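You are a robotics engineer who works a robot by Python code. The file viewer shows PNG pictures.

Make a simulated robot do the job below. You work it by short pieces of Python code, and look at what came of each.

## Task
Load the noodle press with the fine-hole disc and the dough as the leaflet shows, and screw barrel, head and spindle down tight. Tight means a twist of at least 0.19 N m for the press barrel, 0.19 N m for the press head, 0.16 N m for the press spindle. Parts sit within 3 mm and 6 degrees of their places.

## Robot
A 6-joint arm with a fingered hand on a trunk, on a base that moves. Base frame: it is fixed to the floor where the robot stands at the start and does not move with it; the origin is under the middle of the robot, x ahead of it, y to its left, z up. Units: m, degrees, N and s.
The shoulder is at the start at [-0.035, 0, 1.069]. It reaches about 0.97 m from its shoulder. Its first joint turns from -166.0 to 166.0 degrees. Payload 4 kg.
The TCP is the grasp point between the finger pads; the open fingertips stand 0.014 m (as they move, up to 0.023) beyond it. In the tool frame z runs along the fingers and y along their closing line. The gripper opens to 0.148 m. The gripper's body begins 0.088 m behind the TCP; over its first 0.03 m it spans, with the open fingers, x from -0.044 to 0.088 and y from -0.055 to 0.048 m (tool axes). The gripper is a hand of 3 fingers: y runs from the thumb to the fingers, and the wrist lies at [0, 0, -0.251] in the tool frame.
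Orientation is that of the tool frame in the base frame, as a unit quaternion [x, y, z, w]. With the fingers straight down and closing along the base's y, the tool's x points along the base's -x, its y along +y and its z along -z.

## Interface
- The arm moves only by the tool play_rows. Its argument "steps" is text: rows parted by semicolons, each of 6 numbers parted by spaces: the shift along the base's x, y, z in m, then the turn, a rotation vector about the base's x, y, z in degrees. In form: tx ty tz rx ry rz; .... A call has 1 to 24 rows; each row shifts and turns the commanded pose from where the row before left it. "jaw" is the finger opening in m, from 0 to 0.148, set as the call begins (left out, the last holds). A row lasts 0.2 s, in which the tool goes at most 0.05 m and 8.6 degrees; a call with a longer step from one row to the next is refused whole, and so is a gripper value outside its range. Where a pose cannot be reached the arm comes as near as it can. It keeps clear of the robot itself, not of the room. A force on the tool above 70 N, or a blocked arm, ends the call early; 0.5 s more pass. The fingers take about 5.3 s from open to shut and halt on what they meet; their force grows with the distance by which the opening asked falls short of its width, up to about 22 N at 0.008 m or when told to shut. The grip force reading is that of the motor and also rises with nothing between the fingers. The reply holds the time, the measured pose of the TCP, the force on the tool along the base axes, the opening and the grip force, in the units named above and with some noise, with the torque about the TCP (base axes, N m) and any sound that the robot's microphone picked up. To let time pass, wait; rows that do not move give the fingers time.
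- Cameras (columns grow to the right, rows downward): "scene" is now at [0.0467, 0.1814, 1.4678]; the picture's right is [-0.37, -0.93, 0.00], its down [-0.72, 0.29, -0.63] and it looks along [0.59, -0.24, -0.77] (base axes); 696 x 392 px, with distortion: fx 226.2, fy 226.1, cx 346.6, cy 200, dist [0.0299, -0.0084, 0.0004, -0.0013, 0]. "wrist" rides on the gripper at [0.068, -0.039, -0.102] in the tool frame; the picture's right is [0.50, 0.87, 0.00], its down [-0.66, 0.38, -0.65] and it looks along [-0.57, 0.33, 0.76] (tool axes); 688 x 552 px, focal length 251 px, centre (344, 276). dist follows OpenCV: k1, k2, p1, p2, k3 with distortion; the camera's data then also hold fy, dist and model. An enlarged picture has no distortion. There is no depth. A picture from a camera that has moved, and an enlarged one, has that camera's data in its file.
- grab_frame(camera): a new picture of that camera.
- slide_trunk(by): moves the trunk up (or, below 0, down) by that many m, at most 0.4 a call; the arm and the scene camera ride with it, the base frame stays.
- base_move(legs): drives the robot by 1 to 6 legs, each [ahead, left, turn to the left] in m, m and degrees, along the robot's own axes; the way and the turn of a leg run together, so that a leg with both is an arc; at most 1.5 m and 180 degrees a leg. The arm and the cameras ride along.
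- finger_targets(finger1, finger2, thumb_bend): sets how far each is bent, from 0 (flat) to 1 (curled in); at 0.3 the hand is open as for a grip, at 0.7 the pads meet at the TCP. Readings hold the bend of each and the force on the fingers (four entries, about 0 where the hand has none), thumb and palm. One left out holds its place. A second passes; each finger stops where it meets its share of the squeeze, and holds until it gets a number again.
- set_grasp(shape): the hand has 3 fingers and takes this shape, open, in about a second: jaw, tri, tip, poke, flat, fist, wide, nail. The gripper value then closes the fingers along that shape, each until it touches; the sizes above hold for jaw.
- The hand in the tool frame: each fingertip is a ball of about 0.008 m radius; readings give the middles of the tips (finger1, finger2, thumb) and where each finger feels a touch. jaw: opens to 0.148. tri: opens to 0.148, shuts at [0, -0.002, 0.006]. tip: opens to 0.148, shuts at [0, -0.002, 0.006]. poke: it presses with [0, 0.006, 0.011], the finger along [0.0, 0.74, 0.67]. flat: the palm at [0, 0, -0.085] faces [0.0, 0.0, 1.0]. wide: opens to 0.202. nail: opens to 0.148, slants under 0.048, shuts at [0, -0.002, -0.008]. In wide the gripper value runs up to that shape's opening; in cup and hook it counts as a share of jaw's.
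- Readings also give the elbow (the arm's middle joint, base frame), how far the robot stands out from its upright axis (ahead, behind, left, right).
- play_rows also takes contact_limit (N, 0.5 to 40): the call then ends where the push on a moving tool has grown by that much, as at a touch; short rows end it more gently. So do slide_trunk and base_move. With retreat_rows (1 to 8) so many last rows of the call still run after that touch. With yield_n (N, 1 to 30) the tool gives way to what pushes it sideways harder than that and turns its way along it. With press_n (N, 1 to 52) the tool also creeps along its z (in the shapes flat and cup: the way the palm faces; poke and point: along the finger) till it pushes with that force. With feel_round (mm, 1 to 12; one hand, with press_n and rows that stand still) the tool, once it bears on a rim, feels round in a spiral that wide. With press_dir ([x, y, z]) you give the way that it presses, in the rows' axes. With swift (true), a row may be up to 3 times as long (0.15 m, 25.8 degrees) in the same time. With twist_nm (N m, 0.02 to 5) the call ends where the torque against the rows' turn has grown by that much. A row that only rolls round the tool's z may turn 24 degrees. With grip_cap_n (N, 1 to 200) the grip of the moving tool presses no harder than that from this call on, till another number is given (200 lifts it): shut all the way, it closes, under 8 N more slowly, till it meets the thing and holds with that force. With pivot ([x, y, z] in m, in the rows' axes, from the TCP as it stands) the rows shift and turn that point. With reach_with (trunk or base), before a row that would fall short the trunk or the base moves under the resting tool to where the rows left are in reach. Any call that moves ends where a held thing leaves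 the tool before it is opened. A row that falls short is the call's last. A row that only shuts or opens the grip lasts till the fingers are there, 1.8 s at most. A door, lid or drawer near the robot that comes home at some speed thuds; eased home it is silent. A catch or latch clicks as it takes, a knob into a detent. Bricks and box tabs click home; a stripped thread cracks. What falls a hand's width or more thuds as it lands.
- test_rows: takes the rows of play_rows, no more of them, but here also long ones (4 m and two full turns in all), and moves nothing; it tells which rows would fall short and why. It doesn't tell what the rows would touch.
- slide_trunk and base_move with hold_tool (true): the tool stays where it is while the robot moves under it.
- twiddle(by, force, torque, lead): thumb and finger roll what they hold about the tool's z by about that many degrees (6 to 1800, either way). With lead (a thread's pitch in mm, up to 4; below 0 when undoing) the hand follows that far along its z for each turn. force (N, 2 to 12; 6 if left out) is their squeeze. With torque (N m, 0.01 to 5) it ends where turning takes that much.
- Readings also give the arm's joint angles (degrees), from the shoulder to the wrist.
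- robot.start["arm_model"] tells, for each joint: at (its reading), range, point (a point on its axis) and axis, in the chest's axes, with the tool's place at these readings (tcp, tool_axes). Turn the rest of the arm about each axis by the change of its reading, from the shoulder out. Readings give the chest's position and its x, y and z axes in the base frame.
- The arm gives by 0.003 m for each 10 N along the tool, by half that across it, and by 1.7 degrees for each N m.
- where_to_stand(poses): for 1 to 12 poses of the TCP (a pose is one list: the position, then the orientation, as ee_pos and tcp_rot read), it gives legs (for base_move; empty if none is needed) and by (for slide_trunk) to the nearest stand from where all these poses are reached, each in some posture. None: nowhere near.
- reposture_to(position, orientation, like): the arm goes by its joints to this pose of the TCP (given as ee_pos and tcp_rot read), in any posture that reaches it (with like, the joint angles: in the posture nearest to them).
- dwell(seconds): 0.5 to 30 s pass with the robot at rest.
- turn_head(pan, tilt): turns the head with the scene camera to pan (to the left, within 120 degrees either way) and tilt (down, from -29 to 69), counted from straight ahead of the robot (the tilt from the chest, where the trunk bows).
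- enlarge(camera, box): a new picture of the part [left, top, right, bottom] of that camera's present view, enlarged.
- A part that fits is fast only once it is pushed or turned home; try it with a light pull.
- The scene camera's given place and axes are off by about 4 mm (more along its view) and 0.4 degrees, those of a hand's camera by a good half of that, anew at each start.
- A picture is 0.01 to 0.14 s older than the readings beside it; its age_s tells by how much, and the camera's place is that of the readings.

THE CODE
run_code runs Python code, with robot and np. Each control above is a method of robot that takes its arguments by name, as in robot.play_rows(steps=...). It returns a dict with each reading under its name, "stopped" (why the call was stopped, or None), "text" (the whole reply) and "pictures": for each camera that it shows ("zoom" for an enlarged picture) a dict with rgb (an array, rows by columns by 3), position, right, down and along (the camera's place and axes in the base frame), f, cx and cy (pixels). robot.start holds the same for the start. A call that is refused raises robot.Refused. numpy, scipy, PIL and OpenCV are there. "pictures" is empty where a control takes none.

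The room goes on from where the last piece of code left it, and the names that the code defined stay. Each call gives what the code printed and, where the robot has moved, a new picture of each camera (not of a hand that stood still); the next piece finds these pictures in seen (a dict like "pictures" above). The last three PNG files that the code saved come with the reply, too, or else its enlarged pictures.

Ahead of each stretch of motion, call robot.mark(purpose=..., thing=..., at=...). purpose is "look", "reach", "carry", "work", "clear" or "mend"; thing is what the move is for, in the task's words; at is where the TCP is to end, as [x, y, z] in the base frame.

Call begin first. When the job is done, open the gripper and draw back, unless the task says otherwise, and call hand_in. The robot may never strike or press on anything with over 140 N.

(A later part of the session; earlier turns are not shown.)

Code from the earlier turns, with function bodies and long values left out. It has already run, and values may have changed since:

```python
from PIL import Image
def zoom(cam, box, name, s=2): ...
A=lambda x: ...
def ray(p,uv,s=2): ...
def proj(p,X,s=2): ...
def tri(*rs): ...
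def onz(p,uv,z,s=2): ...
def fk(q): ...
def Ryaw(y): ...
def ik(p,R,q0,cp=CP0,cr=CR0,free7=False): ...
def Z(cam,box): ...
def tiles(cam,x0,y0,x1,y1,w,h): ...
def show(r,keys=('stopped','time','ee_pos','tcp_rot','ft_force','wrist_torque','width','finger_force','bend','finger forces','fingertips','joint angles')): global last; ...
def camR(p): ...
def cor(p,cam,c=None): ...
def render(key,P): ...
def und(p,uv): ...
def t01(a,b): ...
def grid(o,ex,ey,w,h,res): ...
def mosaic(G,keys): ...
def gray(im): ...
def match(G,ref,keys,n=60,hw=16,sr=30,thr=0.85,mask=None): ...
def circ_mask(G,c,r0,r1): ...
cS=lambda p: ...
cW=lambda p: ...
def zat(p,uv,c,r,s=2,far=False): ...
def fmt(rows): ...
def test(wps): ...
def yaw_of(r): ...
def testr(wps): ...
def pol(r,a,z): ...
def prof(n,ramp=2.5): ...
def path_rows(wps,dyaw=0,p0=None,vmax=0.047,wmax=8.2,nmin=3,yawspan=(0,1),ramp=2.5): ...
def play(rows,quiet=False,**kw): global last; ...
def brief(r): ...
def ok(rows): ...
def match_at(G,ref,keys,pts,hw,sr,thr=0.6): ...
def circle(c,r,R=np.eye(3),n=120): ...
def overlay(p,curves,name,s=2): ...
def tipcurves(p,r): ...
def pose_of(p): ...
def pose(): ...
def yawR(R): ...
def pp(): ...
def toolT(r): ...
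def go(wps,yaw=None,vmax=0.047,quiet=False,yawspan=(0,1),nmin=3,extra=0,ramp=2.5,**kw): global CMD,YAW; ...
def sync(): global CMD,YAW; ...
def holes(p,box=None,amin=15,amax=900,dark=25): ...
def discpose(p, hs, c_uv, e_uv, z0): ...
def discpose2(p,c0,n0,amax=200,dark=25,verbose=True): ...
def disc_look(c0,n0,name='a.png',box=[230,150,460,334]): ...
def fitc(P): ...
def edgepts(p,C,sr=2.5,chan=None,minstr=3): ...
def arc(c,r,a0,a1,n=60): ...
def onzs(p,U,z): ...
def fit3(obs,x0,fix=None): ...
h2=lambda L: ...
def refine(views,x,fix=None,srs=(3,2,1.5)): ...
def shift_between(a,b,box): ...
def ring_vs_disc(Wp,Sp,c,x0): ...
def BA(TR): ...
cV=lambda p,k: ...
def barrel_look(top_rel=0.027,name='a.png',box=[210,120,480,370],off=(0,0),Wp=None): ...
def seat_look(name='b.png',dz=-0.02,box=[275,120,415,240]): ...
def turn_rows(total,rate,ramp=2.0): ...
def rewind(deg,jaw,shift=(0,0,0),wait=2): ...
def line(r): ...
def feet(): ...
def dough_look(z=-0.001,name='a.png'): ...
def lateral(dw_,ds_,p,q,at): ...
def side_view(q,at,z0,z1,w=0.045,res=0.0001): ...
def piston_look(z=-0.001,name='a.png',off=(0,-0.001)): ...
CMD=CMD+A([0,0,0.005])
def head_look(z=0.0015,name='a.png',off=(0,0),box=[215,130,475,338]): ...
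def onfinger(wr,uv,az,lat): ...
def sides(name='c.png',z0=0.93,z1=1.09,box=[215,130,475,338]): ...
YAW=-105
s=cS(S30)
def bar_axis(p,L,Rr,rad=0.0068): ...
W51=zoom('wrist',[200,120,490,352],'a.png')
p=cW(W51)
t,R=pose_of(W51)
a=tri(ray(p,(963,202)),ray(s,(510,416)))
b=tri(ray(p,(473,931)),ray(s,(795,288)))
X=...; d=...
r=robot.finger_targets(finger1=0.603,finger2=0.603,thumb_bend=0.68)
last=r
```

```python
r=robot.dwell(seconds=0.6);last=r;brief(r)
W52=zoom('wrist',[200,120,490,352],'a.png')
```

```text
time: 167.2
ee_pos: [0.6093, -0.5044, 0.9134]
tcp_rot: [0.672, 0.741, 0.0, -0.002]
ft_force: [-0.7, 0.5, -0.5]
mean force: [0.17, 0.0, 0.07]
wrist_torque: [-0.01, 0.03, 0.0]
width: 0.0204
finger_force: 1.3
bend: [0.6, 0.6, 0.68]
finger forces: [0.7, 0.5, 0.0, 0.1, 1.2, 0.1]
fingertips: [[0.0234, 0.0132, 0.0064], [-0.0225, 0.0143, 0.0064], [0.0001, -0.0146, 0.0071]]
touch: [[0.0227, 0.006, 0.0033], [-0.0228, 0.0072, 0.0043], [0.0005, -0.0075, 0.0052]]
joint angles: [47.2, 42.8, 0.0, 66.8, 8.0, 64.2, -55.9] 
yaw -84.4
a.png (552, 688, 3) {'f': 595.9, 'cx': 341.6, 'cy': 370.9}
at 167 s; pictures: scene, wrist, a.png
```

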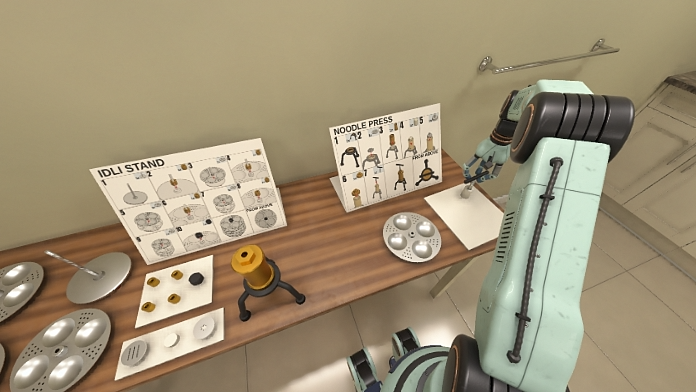

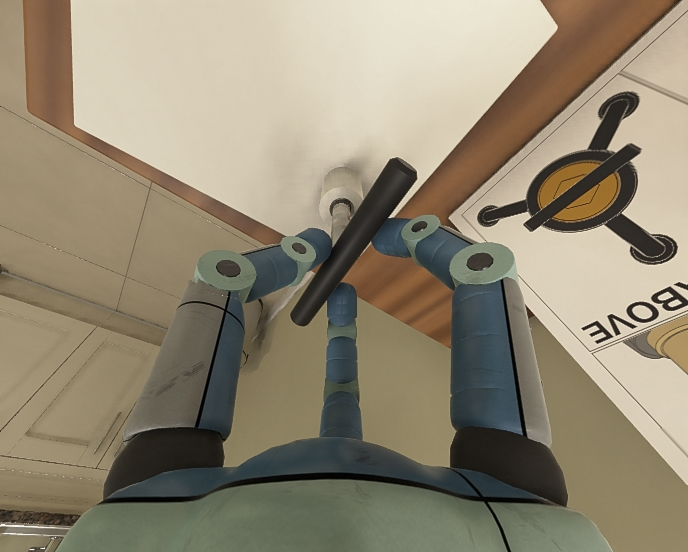

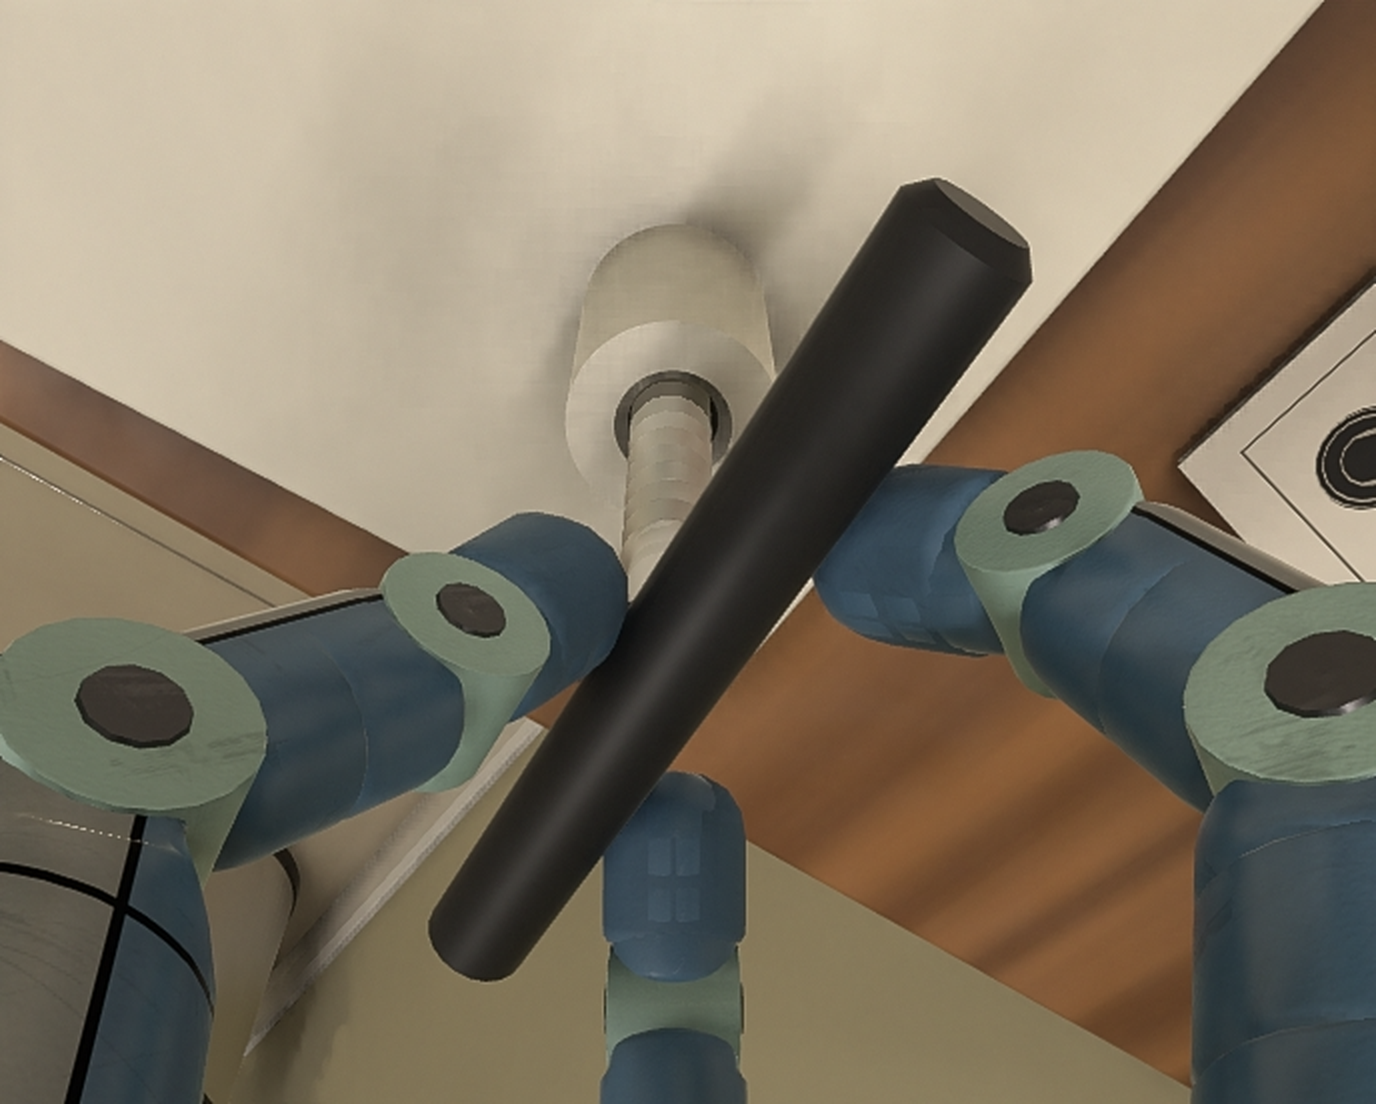

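```python
r=robot.finger_targets(finger1=0.622,finger2=0.622,thumb_bend=0.70);last=r;brief(r)
W52=zoom('wrist',[200,120,490,352],'a.png')
```

```text
time: 168.5
ee_pos: [0.6092, -0.5043, 0.913]
tcp_rot: [0.672, 0.741, 0.0, -0.002]
ft_force: [-0.9, 0.2, 0.3]
mean force: [-0.12, -0.27, 0.79]
wrist_torque: [0.0, -0.01, 0.0]
width: 0.0176
finger_force: 6.0
bend: [0.6, 0.6, 0.69]
finger forces: [3.0, 2.9, 0.1, 0.1, 6.3, 0.0]
fingertips: [[0.0209, 0.0149, 0.0075], [-0.0211, 0.0149, 0.0067], [-0.0001, -0.0102, 0.0071]]
touch: [[0.0217, 0.0088, 0.0052], [-0.0212, 0.0091, 0.0046], [-0.0003, -0.0053, 0.0045]]
joint angles: [47.2, 42.8, 0.0, 66.8, 8.0, 64.2, -55.9] 
yaw -84.4
a.png (552, 688, 3) {'f': 595.9, 'cx': 341.6, 'cy': 370.9}
at 168 s; pictures: scene, wrist, a.png
```

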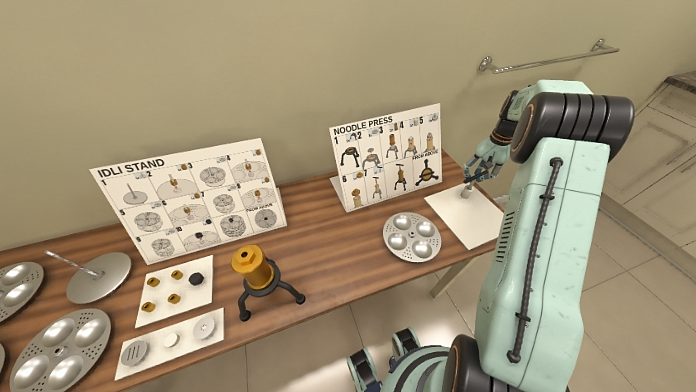

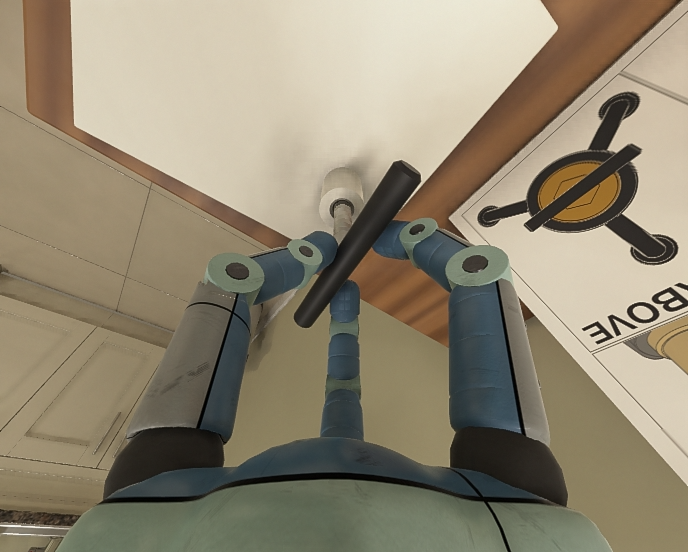

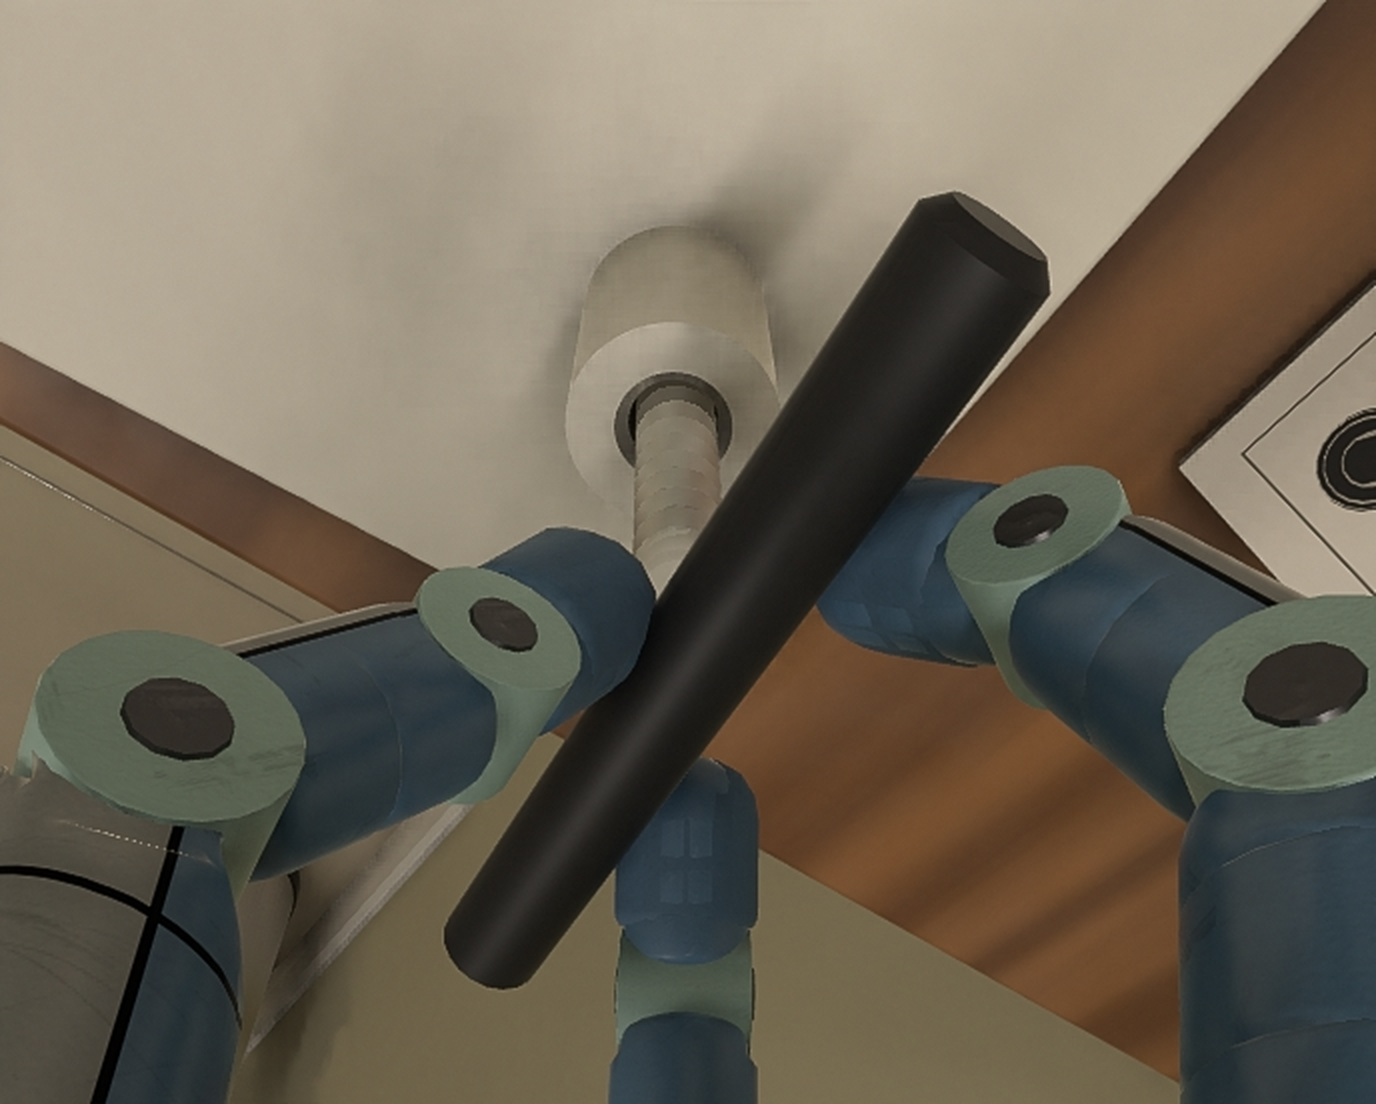

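```python
robot.mark(purpose='carry',thing='press spindle',at=[0.524,0.248,1.135])
r=go([CMD+A([0,0,0.075])],vmax=0.014,extra=2,quiet=True);brief(r)
W53=zoom('wrist',[200,120,490,352],'a.png')
S33=zoom('scene',[440,125,530,205],'b.png')
```

```text
time: 170.6
ee_pos: [0.6085, -0.5054, 0.9866]
tcp_rot: [0.672, 0.741, 0.0, -0.002]
ft_force: [0.2, -0.5, -1.4]
mean force: [0.62, 0.2, -0.44]
wrist_torque: [-0.02, 0.03, 0.0]
width: 0.0169
finger_force: 7.6
bend: [0.61, 0.61, 0.69]
finger forces: [3.6, 3.6, 0.0, 0.1, 7.7, 0.0]
fingertips: [[0.0202, 0.0129, 0.0064], [-0.0197, 0.0133, 0.006], [0.0008, -0.0113, 0.0059]]
touch: [[0.0209, 0.0077, 0.0047], [-0.0194, 0.0077, 0.005], [0.0003, -0.0054, 0.0049]]
joint angles: [48.1, 39.1, 0.0, 61.3, 7.6, 73.4, -55.5]
joints allow a turn about the tool's z of: [220.0, -110.0] 
yaw -84.4
a.png (552, 688, 3) {'f': 595.9, 'cx': 341.6, 'cy': 370.9}
b.png (390, 696, 3) {'f': 1107.7, 'cx': -322.9, 'cy': 365.2}
at 171 s; pictures: scene, wrist, a.png, b.png
```

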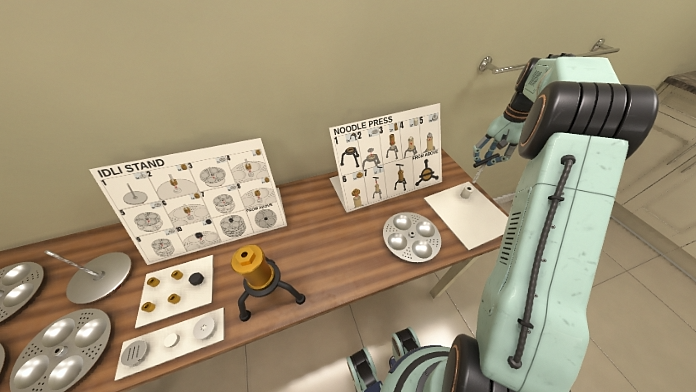

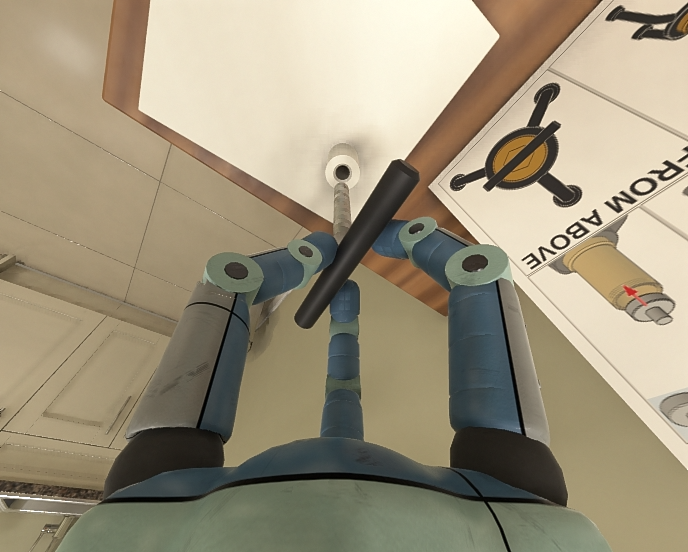

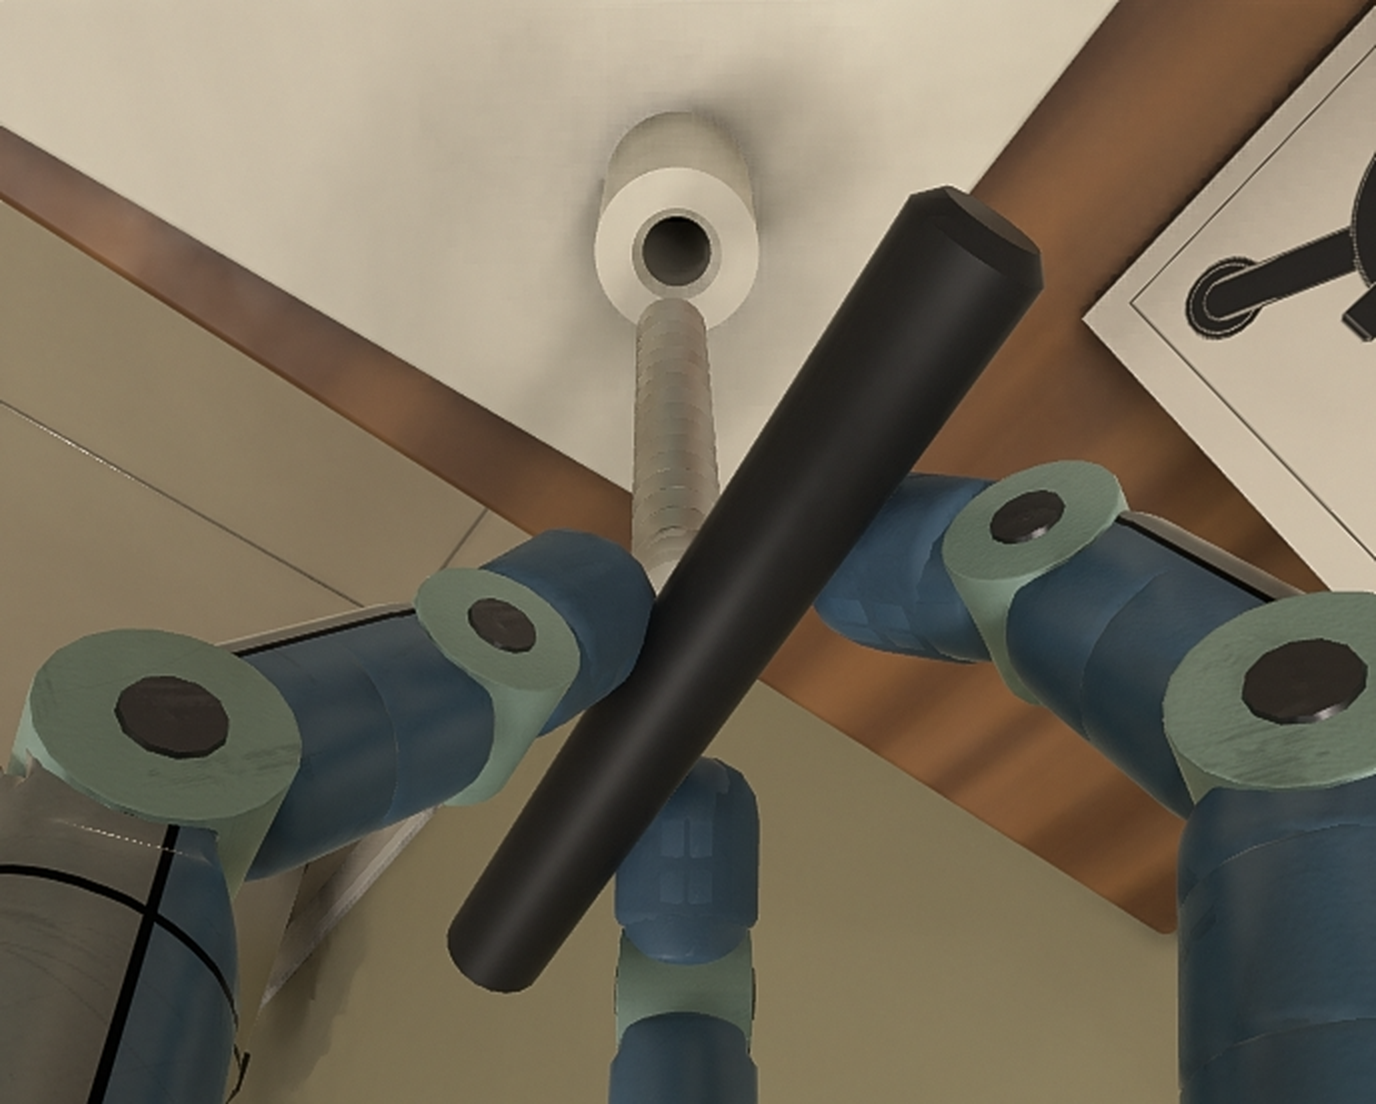

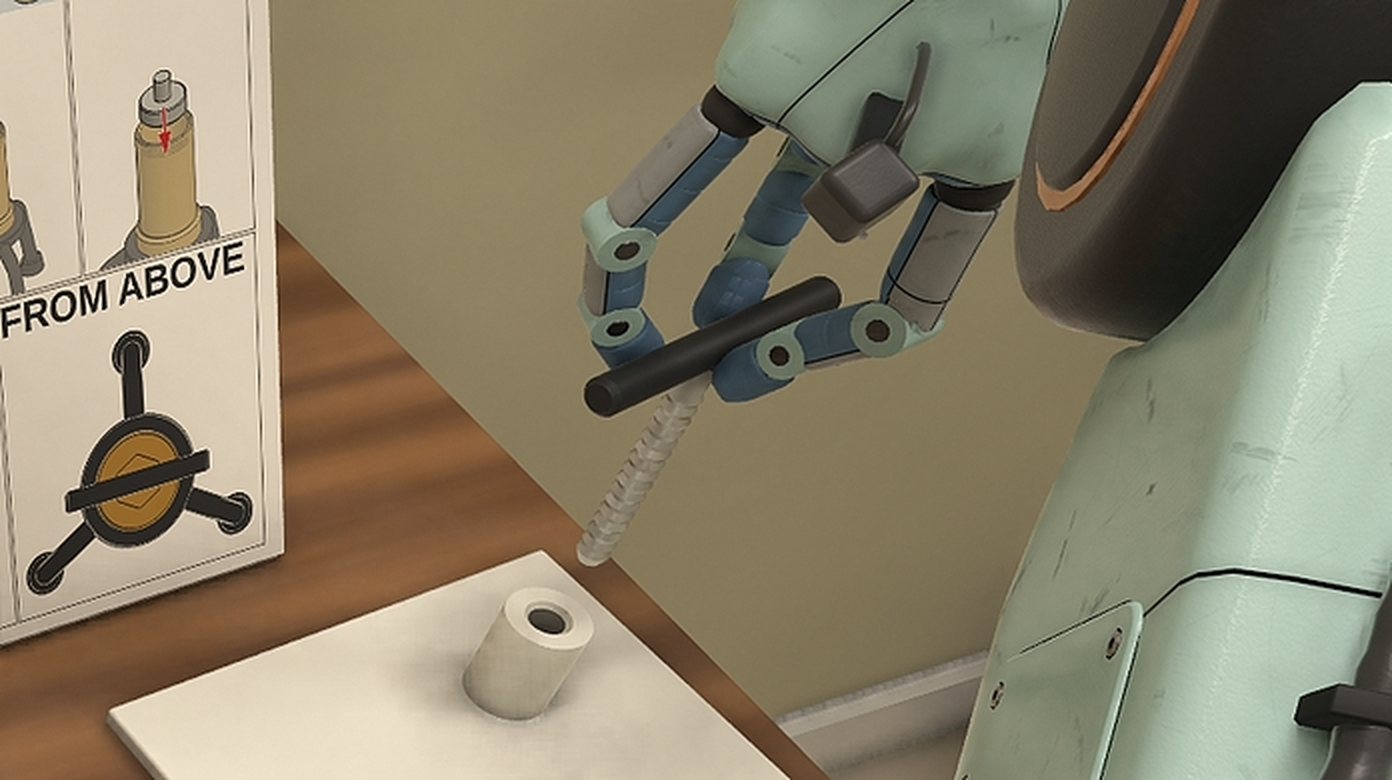

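```python
p=cW(W53);t,R=pose_of(W53);s=cS(S33)
print(t)
for L in (0.095,0.10,0.105,0.11):
    print(L,R.T@(onz(p,(671,328),t[2]-L)-t),R.T@(onz(s,(594,552),t[2]-L)-t))
print(tri(ray(p,(671,328)),ray(s,(594,552))))
for z in (0.003,0.005):
    e1=onz(p,(993,220),t[2]-z);e2=onz(p,(498,960),t[2]-z);print(z,R.T@(e1-t),R.T@(e2-t),np.linalg.norm(e1-e2))
print(R.T@(tri(ray(p,(993,220)),ray(s,(598,398)))[0]-t))
wps=[CMD+A([0,0,0.05]),[0.60,-0.38,1.13],[0.60,-0.05,1.17],[0.56,0.15,1.175],[0.5238,0.2478,1.165]]
rows=path_rows(wps,120-YAW,p0=CMD,vmax=0.04,yawspan=(0.05,1),nmin=3,ramp=3)
print(len(rows),ok(rows));print(np.round(np.cumsum(rows,0)[:,[0,1,2,5]]+np.r_[CMD,YAW],3))
```

```text
[ 0.6087 -0.5046  0.9883]
0.095 [ 0.0016 -0.0011  0.095 ] [ 0.007  -0.0037  0.0951]
0.1 [-0.0001 -0.0001  0.1   ] [ 0.0013 -0.0011  0.1   ]
0.105 [-0.0018  0.0008  0.105 ] [-0.0045  0.0014  0.105 ]
0.11 [-0.0036  0.0018  0.11  ] [-0.0102  0.0039  0.1099]
(array([ 0.6086, -0.5048,  0.8864]), [0.0002, 0.0002])
0.003 [0.0552 0.0003 0.0033] [-0.0543  0.0041  0.0027] 0.10958944713671309
0.005 [0.0549 0.001  0.0053] [-0.0567  0.0049  0.0046] 0.11168451324085513
[0.0549 0.0009 0.0052]
30 True
[[  0.607  -0.505   0.993 -84.   ]
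 [  0.607  -0.505   1.009 -84.   ]
 [  0.607  -0.505   1.035 -82.807]
 [  0.606  -0.495   1.064 -74.854]
 [  0.605  -0.472   1.086 -66.901]
 [  0.603  -0.445   1.103 -58.947]
 [  0.601  -0.417   1.117 -50.994]
 [  0.6    -0.387   1.128 -43.041]
 [  0.6    -0.356   1.136 -35.088]
 [  0.6    -0.325   1.142 -27.135]
 [  0.6    -0.294   1.147 -19.181]
 [  0.6    -0.263   1.152 -11.228]
 [  0.6    -0.231   1.156  -3.275]
 [  0.6    -0.2     1.16    4.678]
 [  0.6    -0.168   1.163  12.632]
 [  0.6    -0.137   1.165  20.585]
 [  0.6    -0.105   1.167  28.538]
 [  0.6    -0.073   1.169  36.491]
 [  0.6    -0.042   1.17   44.444]
 [  0.598  -0.01    1.172  52.398]
 [  0.593   0.021   1.173  60.351]
 [  0.586   0.052   1.174  68.304]
 [  0.578   0.083   1.174  76.257]
 [  0.57    0.114   1.175  84.211]
 [  0.562   0.144   1.175  92.164]
 [  0.553   0.175   1.174 100.117]
 [  0.542   0.204   1.171 108.07 ]
 [  0.532   0.229   1.168 114.698]
 [  0.526   0.243   1.166 118.674]
 [  0.524   0.248   1.165 120.   ]]
at 171 s; pictures: scene, wrist
```

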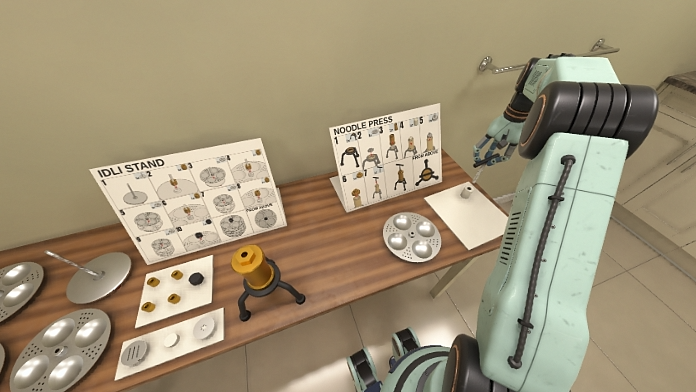

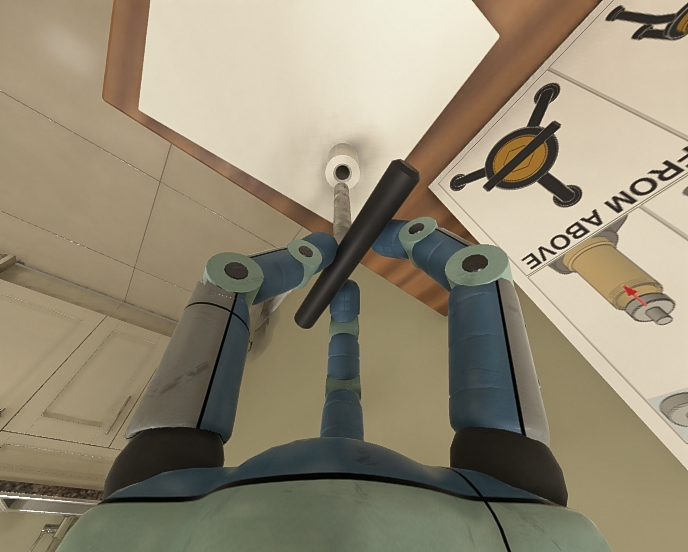

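```python
from scipy.interpolate import PchipInterpolator
wps=[CMD+A([0,0,0.05]),[0.60,-0.38,1.13],[0.60,-0.05,1.17],[0.56,0.15,1.178],[0.5238,0.2478,1.160]]
rows=path_rows(wps,120-YAW,p0=CMD,vmax=0.04,yawspan=(0.03,1),nmin=3,ramp=4)
C=np.vstack([np.zeros(6),np.cumsum(rows,0)])
rows=np.diff(PchipInterpolator(np.linspace(0,1,len(C)),C)(np.linspace(0,1,25)),axis=0)
print(np.linalg.norm(rows[:,:3],axis=1).max(),rows[:,5].max())
assert ok(rows)
r=play(rows,swift=True)
if not r['stopped']: CMD=A(wps[-1]);YAW=120
W54=zoom('wrist',[200,120,490,352],'a.png')
S34=zoom('scene',[185,205,305,300],'b.png')
```

```text
0.041232990745136665 10.111022997620992
time: 175.8
ee_pos: [0.523, 0.2502, 1.1613]
tcp_rot: [0.866, -0.5, 0.001, 0.002]
ft_force: [-0.3, 0.1, -1.3]
wrist_torque: [-0.01, -0.01, 0.0]
width: 0.0169
finger_force: 7.4
bend: [0.61, 0.61, 0.69]
finger forces: [3.7, 3.7, 0.1, 0.0, 7.7, 0.1]
fingertips: [[0.0202, 0.0129, 0.0064], [-0.0197, 0.0133, 0.006], [0.0008, -0.0113, 0.0059]]
touch: [[0.0218, 0.0074, 0.005], [-0.0198, 0.0089, 0.0046], [0.0005, -0.0049, 0.005]]
joint angles: [-45.6, 5.7, 0.0, 85.7, -7.2, 82.0, -163.8]
joints allow a turn about the tool's z of: [330.0, 0.0] 
yaw 120.0
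a.png (552, 688, 3) {'f': 595.9, 'cx': 341.6, 'cy': 370.9}
b.png (390, 696, 3) {'f': 932.9, 'cx': 761.2, 'cy': -20.1}
at 176 s; pictures: scene, wrist, a.png, b.png
```

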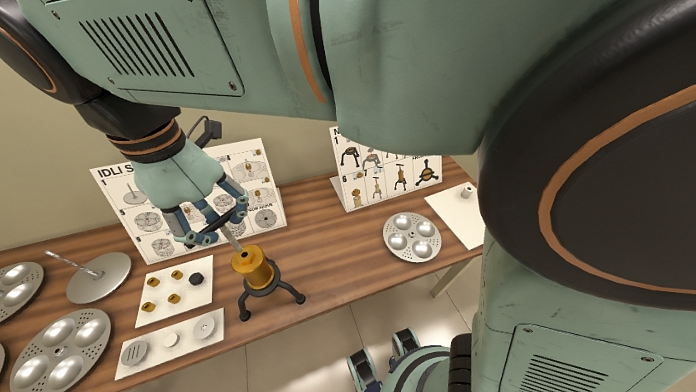

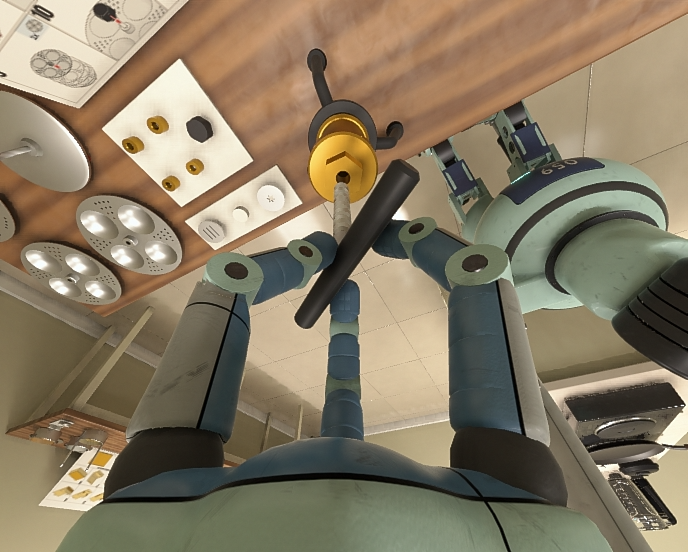

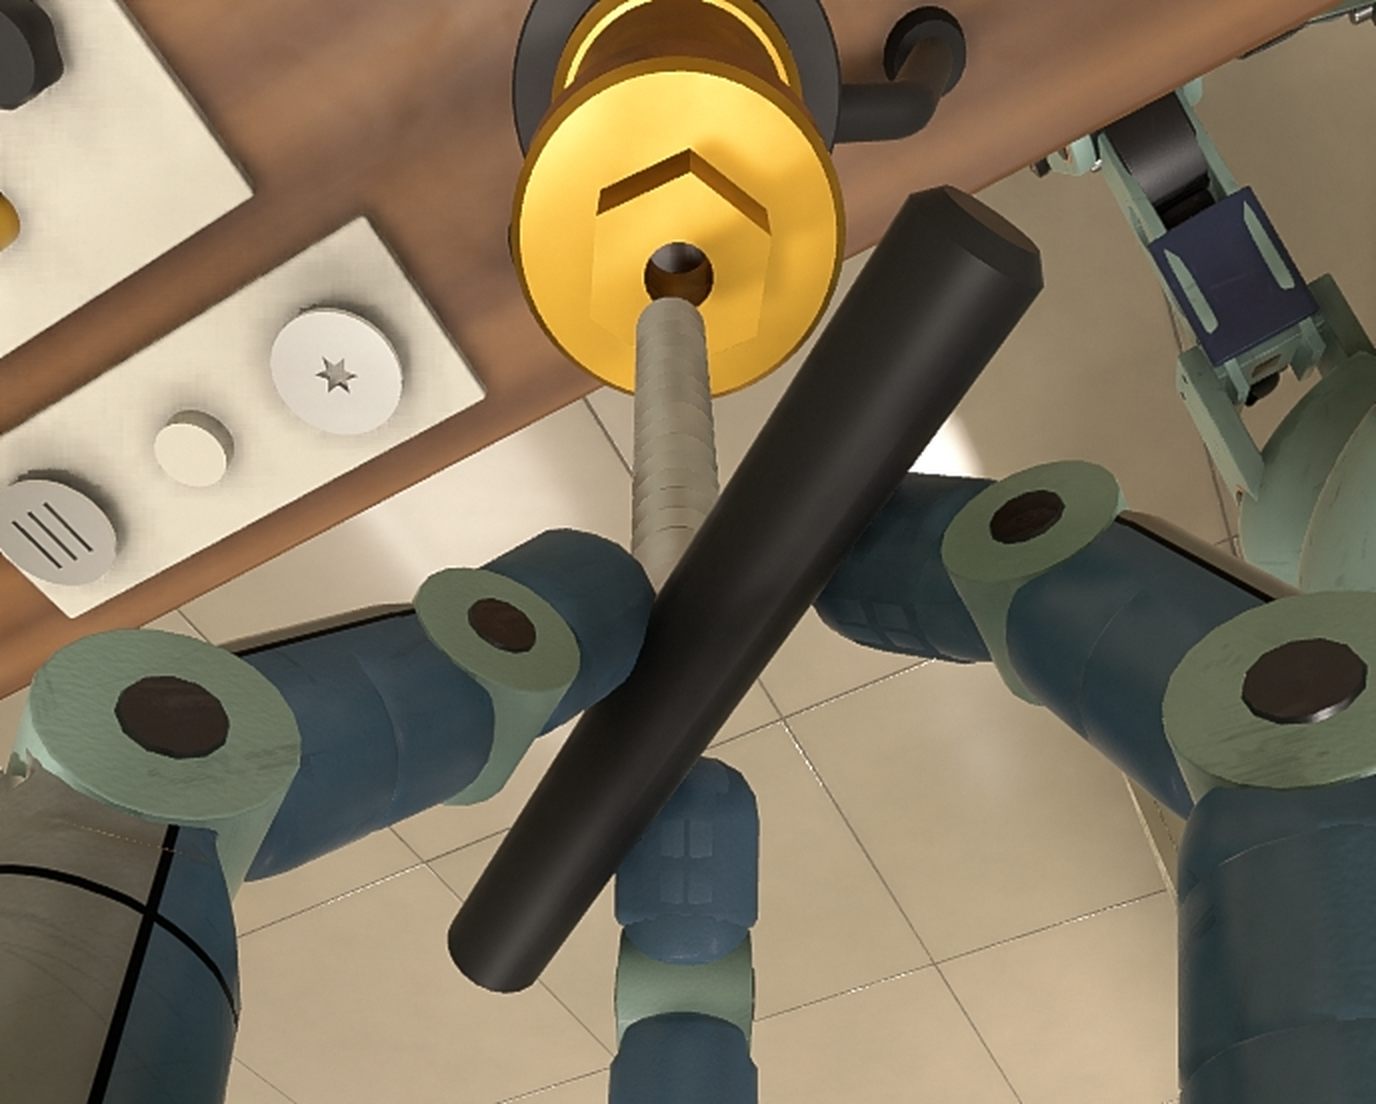

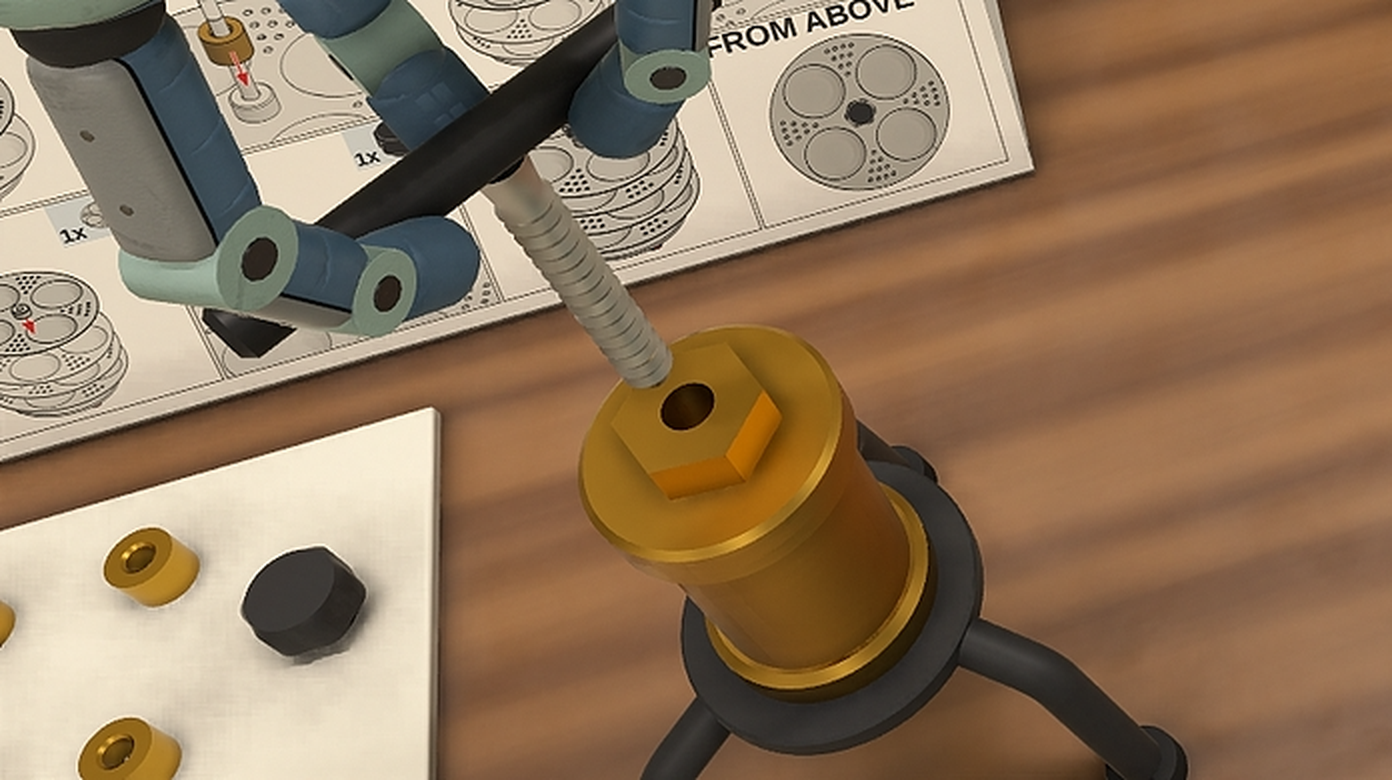

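```python
W55=zoom('wrist',[300,140,386,209],'a.png')
S35=zoom('scene',[222,236,266,266],'b.png')
p=cW(W54);s=cS(S34);t,R=pose_of(W54);print(t)
H,e=tri(ray(p,(678.5,276)),ray(s,(687,406)));print(H,e)
T,e=tri(ray(p,(671,328)),ray(s,(648,367)));print(T,e,T-H)
print(onz(p,(678.5,276),1.0355),onz(s,(687,406),1.0355))
def sides2(name='c.png',z0=1.01,z1=1.15):
    S=Z('scene',[205,205,285,280]);W=Z('wrist',[260,120,430,256])
    im,n=side_view(cS(S),H,z0,z1,w=0.035);im2,n2=side_view(cW(W),H,z0,z1,w=0.035);print(n,n2)
    for i in (im,im2): i[::6,350]=(255,0,0)
    Image.fromarray(np.hstack([im,im2])).save(name)
sides2()
```

```text
a.png (552, 688, 3) {'f': 2009.6, 'cx': 352.0, 'cy': 1088.0}
b.png (390, 696, 3) {'f': 2947.7, 'cx': 1672.0, 'cy': -464.7}
[0.5233 0.2497 1.1612]
[0.5233 0.2478 1.0389] [0.0002, 0.0002]
[0.5232 0.2495 1.0613] [0.0002, 0.0002] [-0.0001  0.0017  0.0224]
[0.5223 0.2482 1.0355] [0.5255 0.2489 1.0355]
[ 0.3862 -0.9224  0.    ] [0.4954 0.8687 0.    ]
at 176 s; pictures: a.png, b.png, c.png
```

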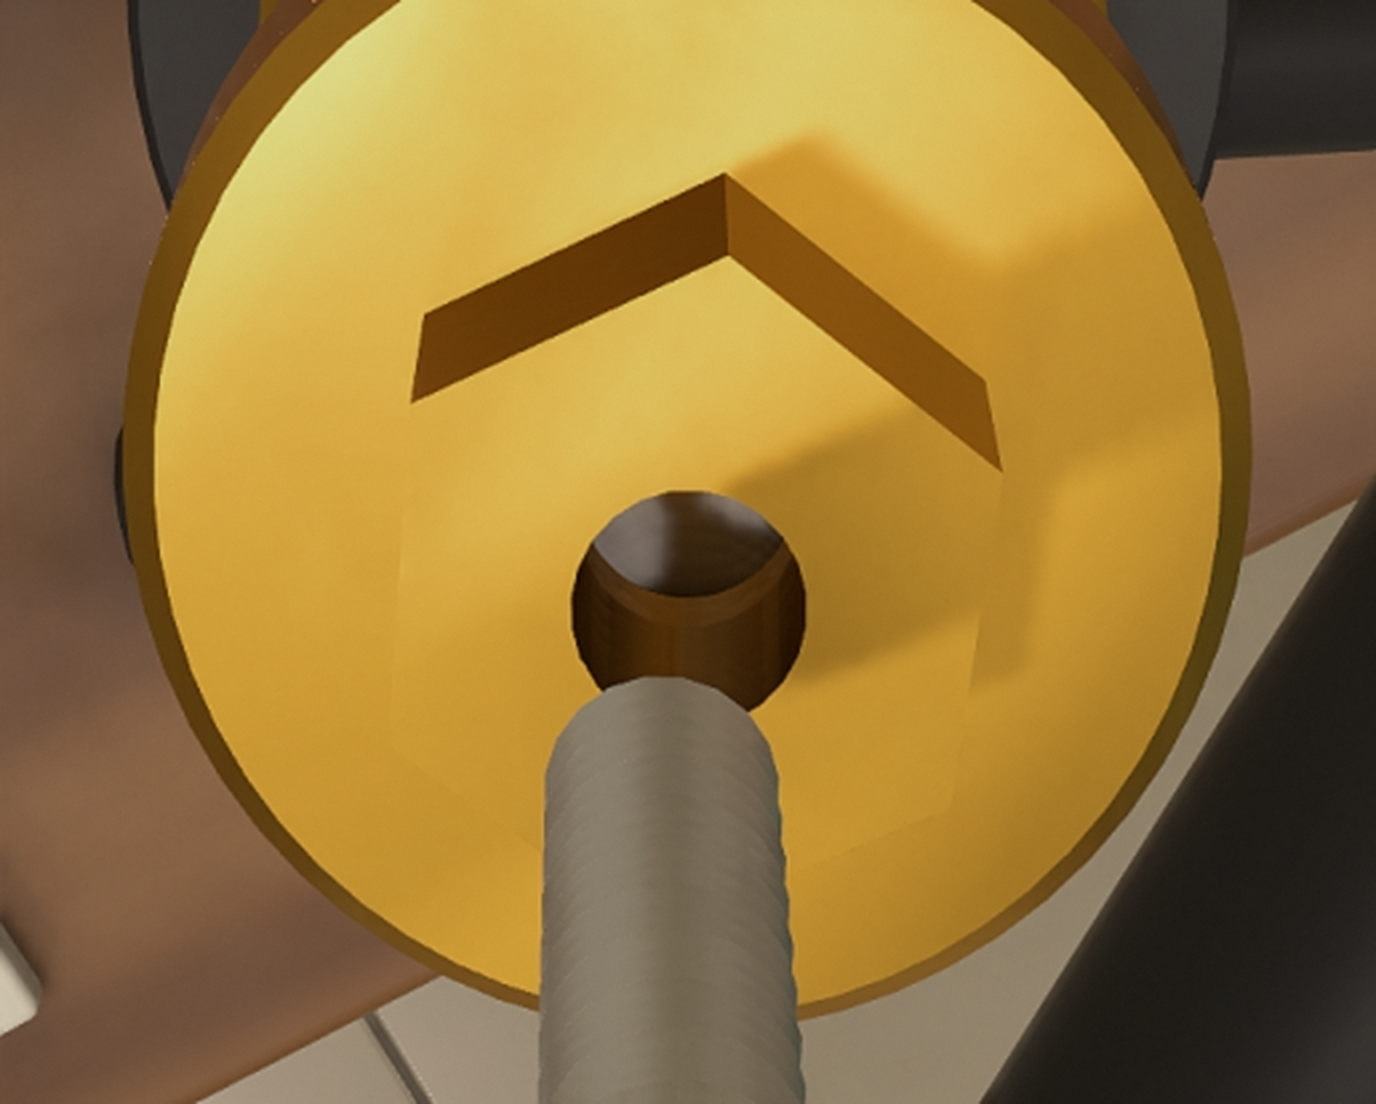

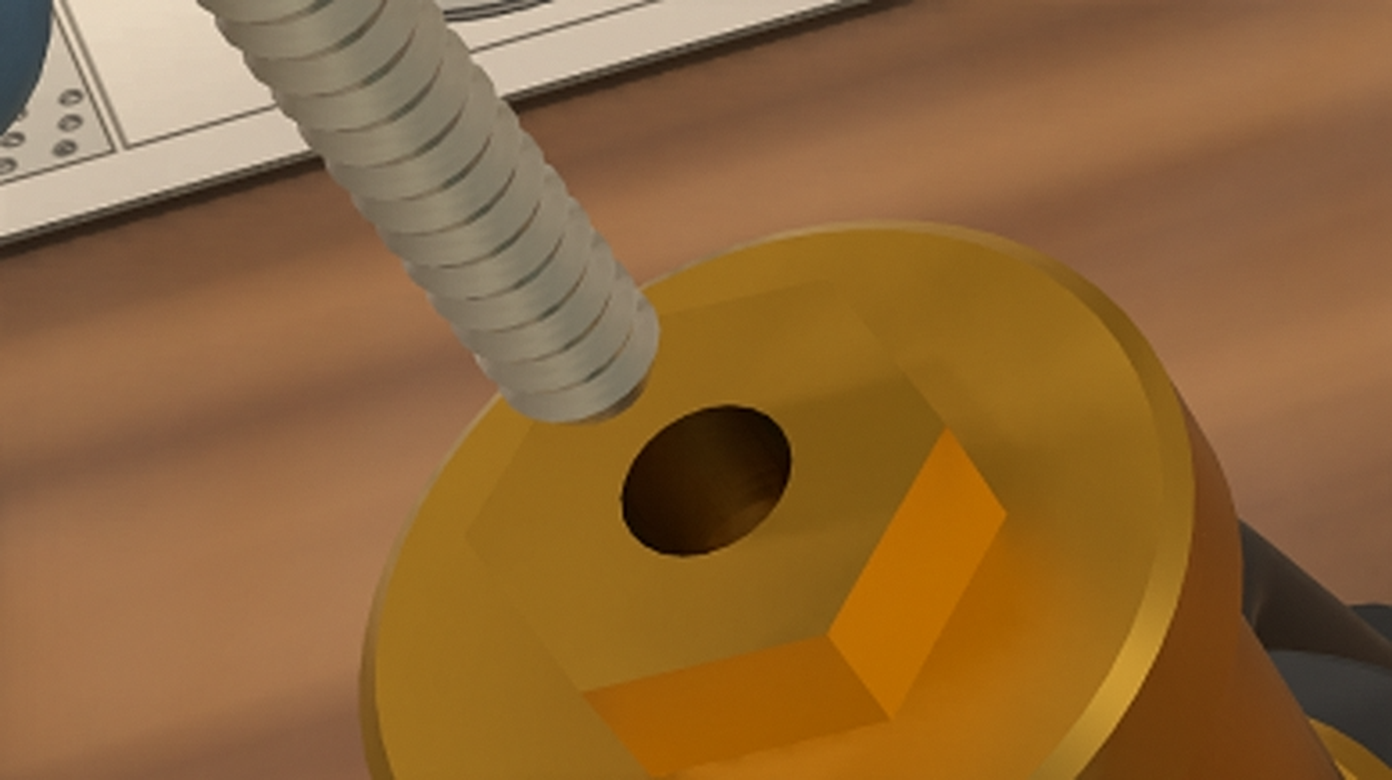

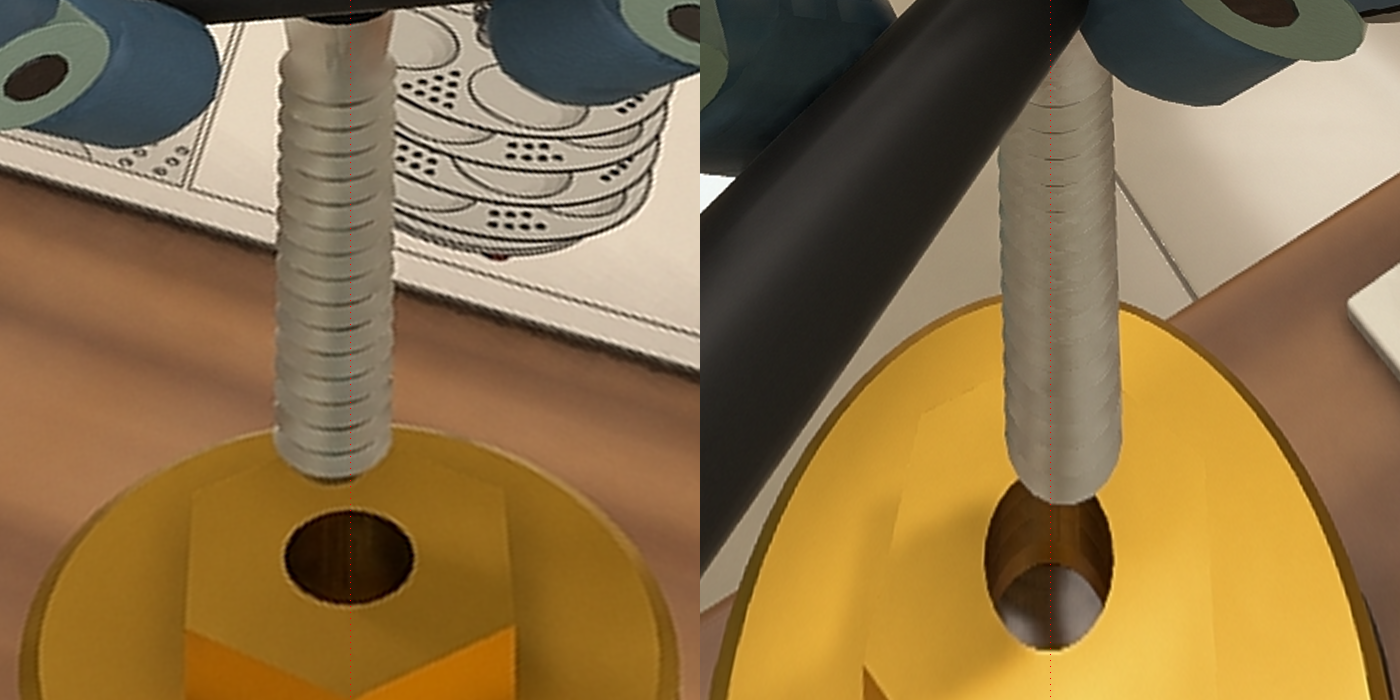

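```python
r=go([CMD+A([0.0001,-0.0017,-0.0185])],vmax=0.008,contact_limit=3,quiet=True);line(r)
sides2()
```

```text
{'stopped': None, 'time': 177.1, 'ee_pos': [0.524, 0.2475, 1.1415], 'ft_force': [-0.6, -0.7, -0.6], 'mean force': None, 'wrist_torque': [0.01, 0.01, -0.02], 'width': 0.0169, 'finger forces': [3.7, 3.7, 0.0, 0.0, 7.6, 0.1]} j7 -164.0 []
[ 0.3862 -0.9224  0.    ] [0.516  0.8566 0.    ]
at 177 s; pictures: scene, wrist, c.png
```

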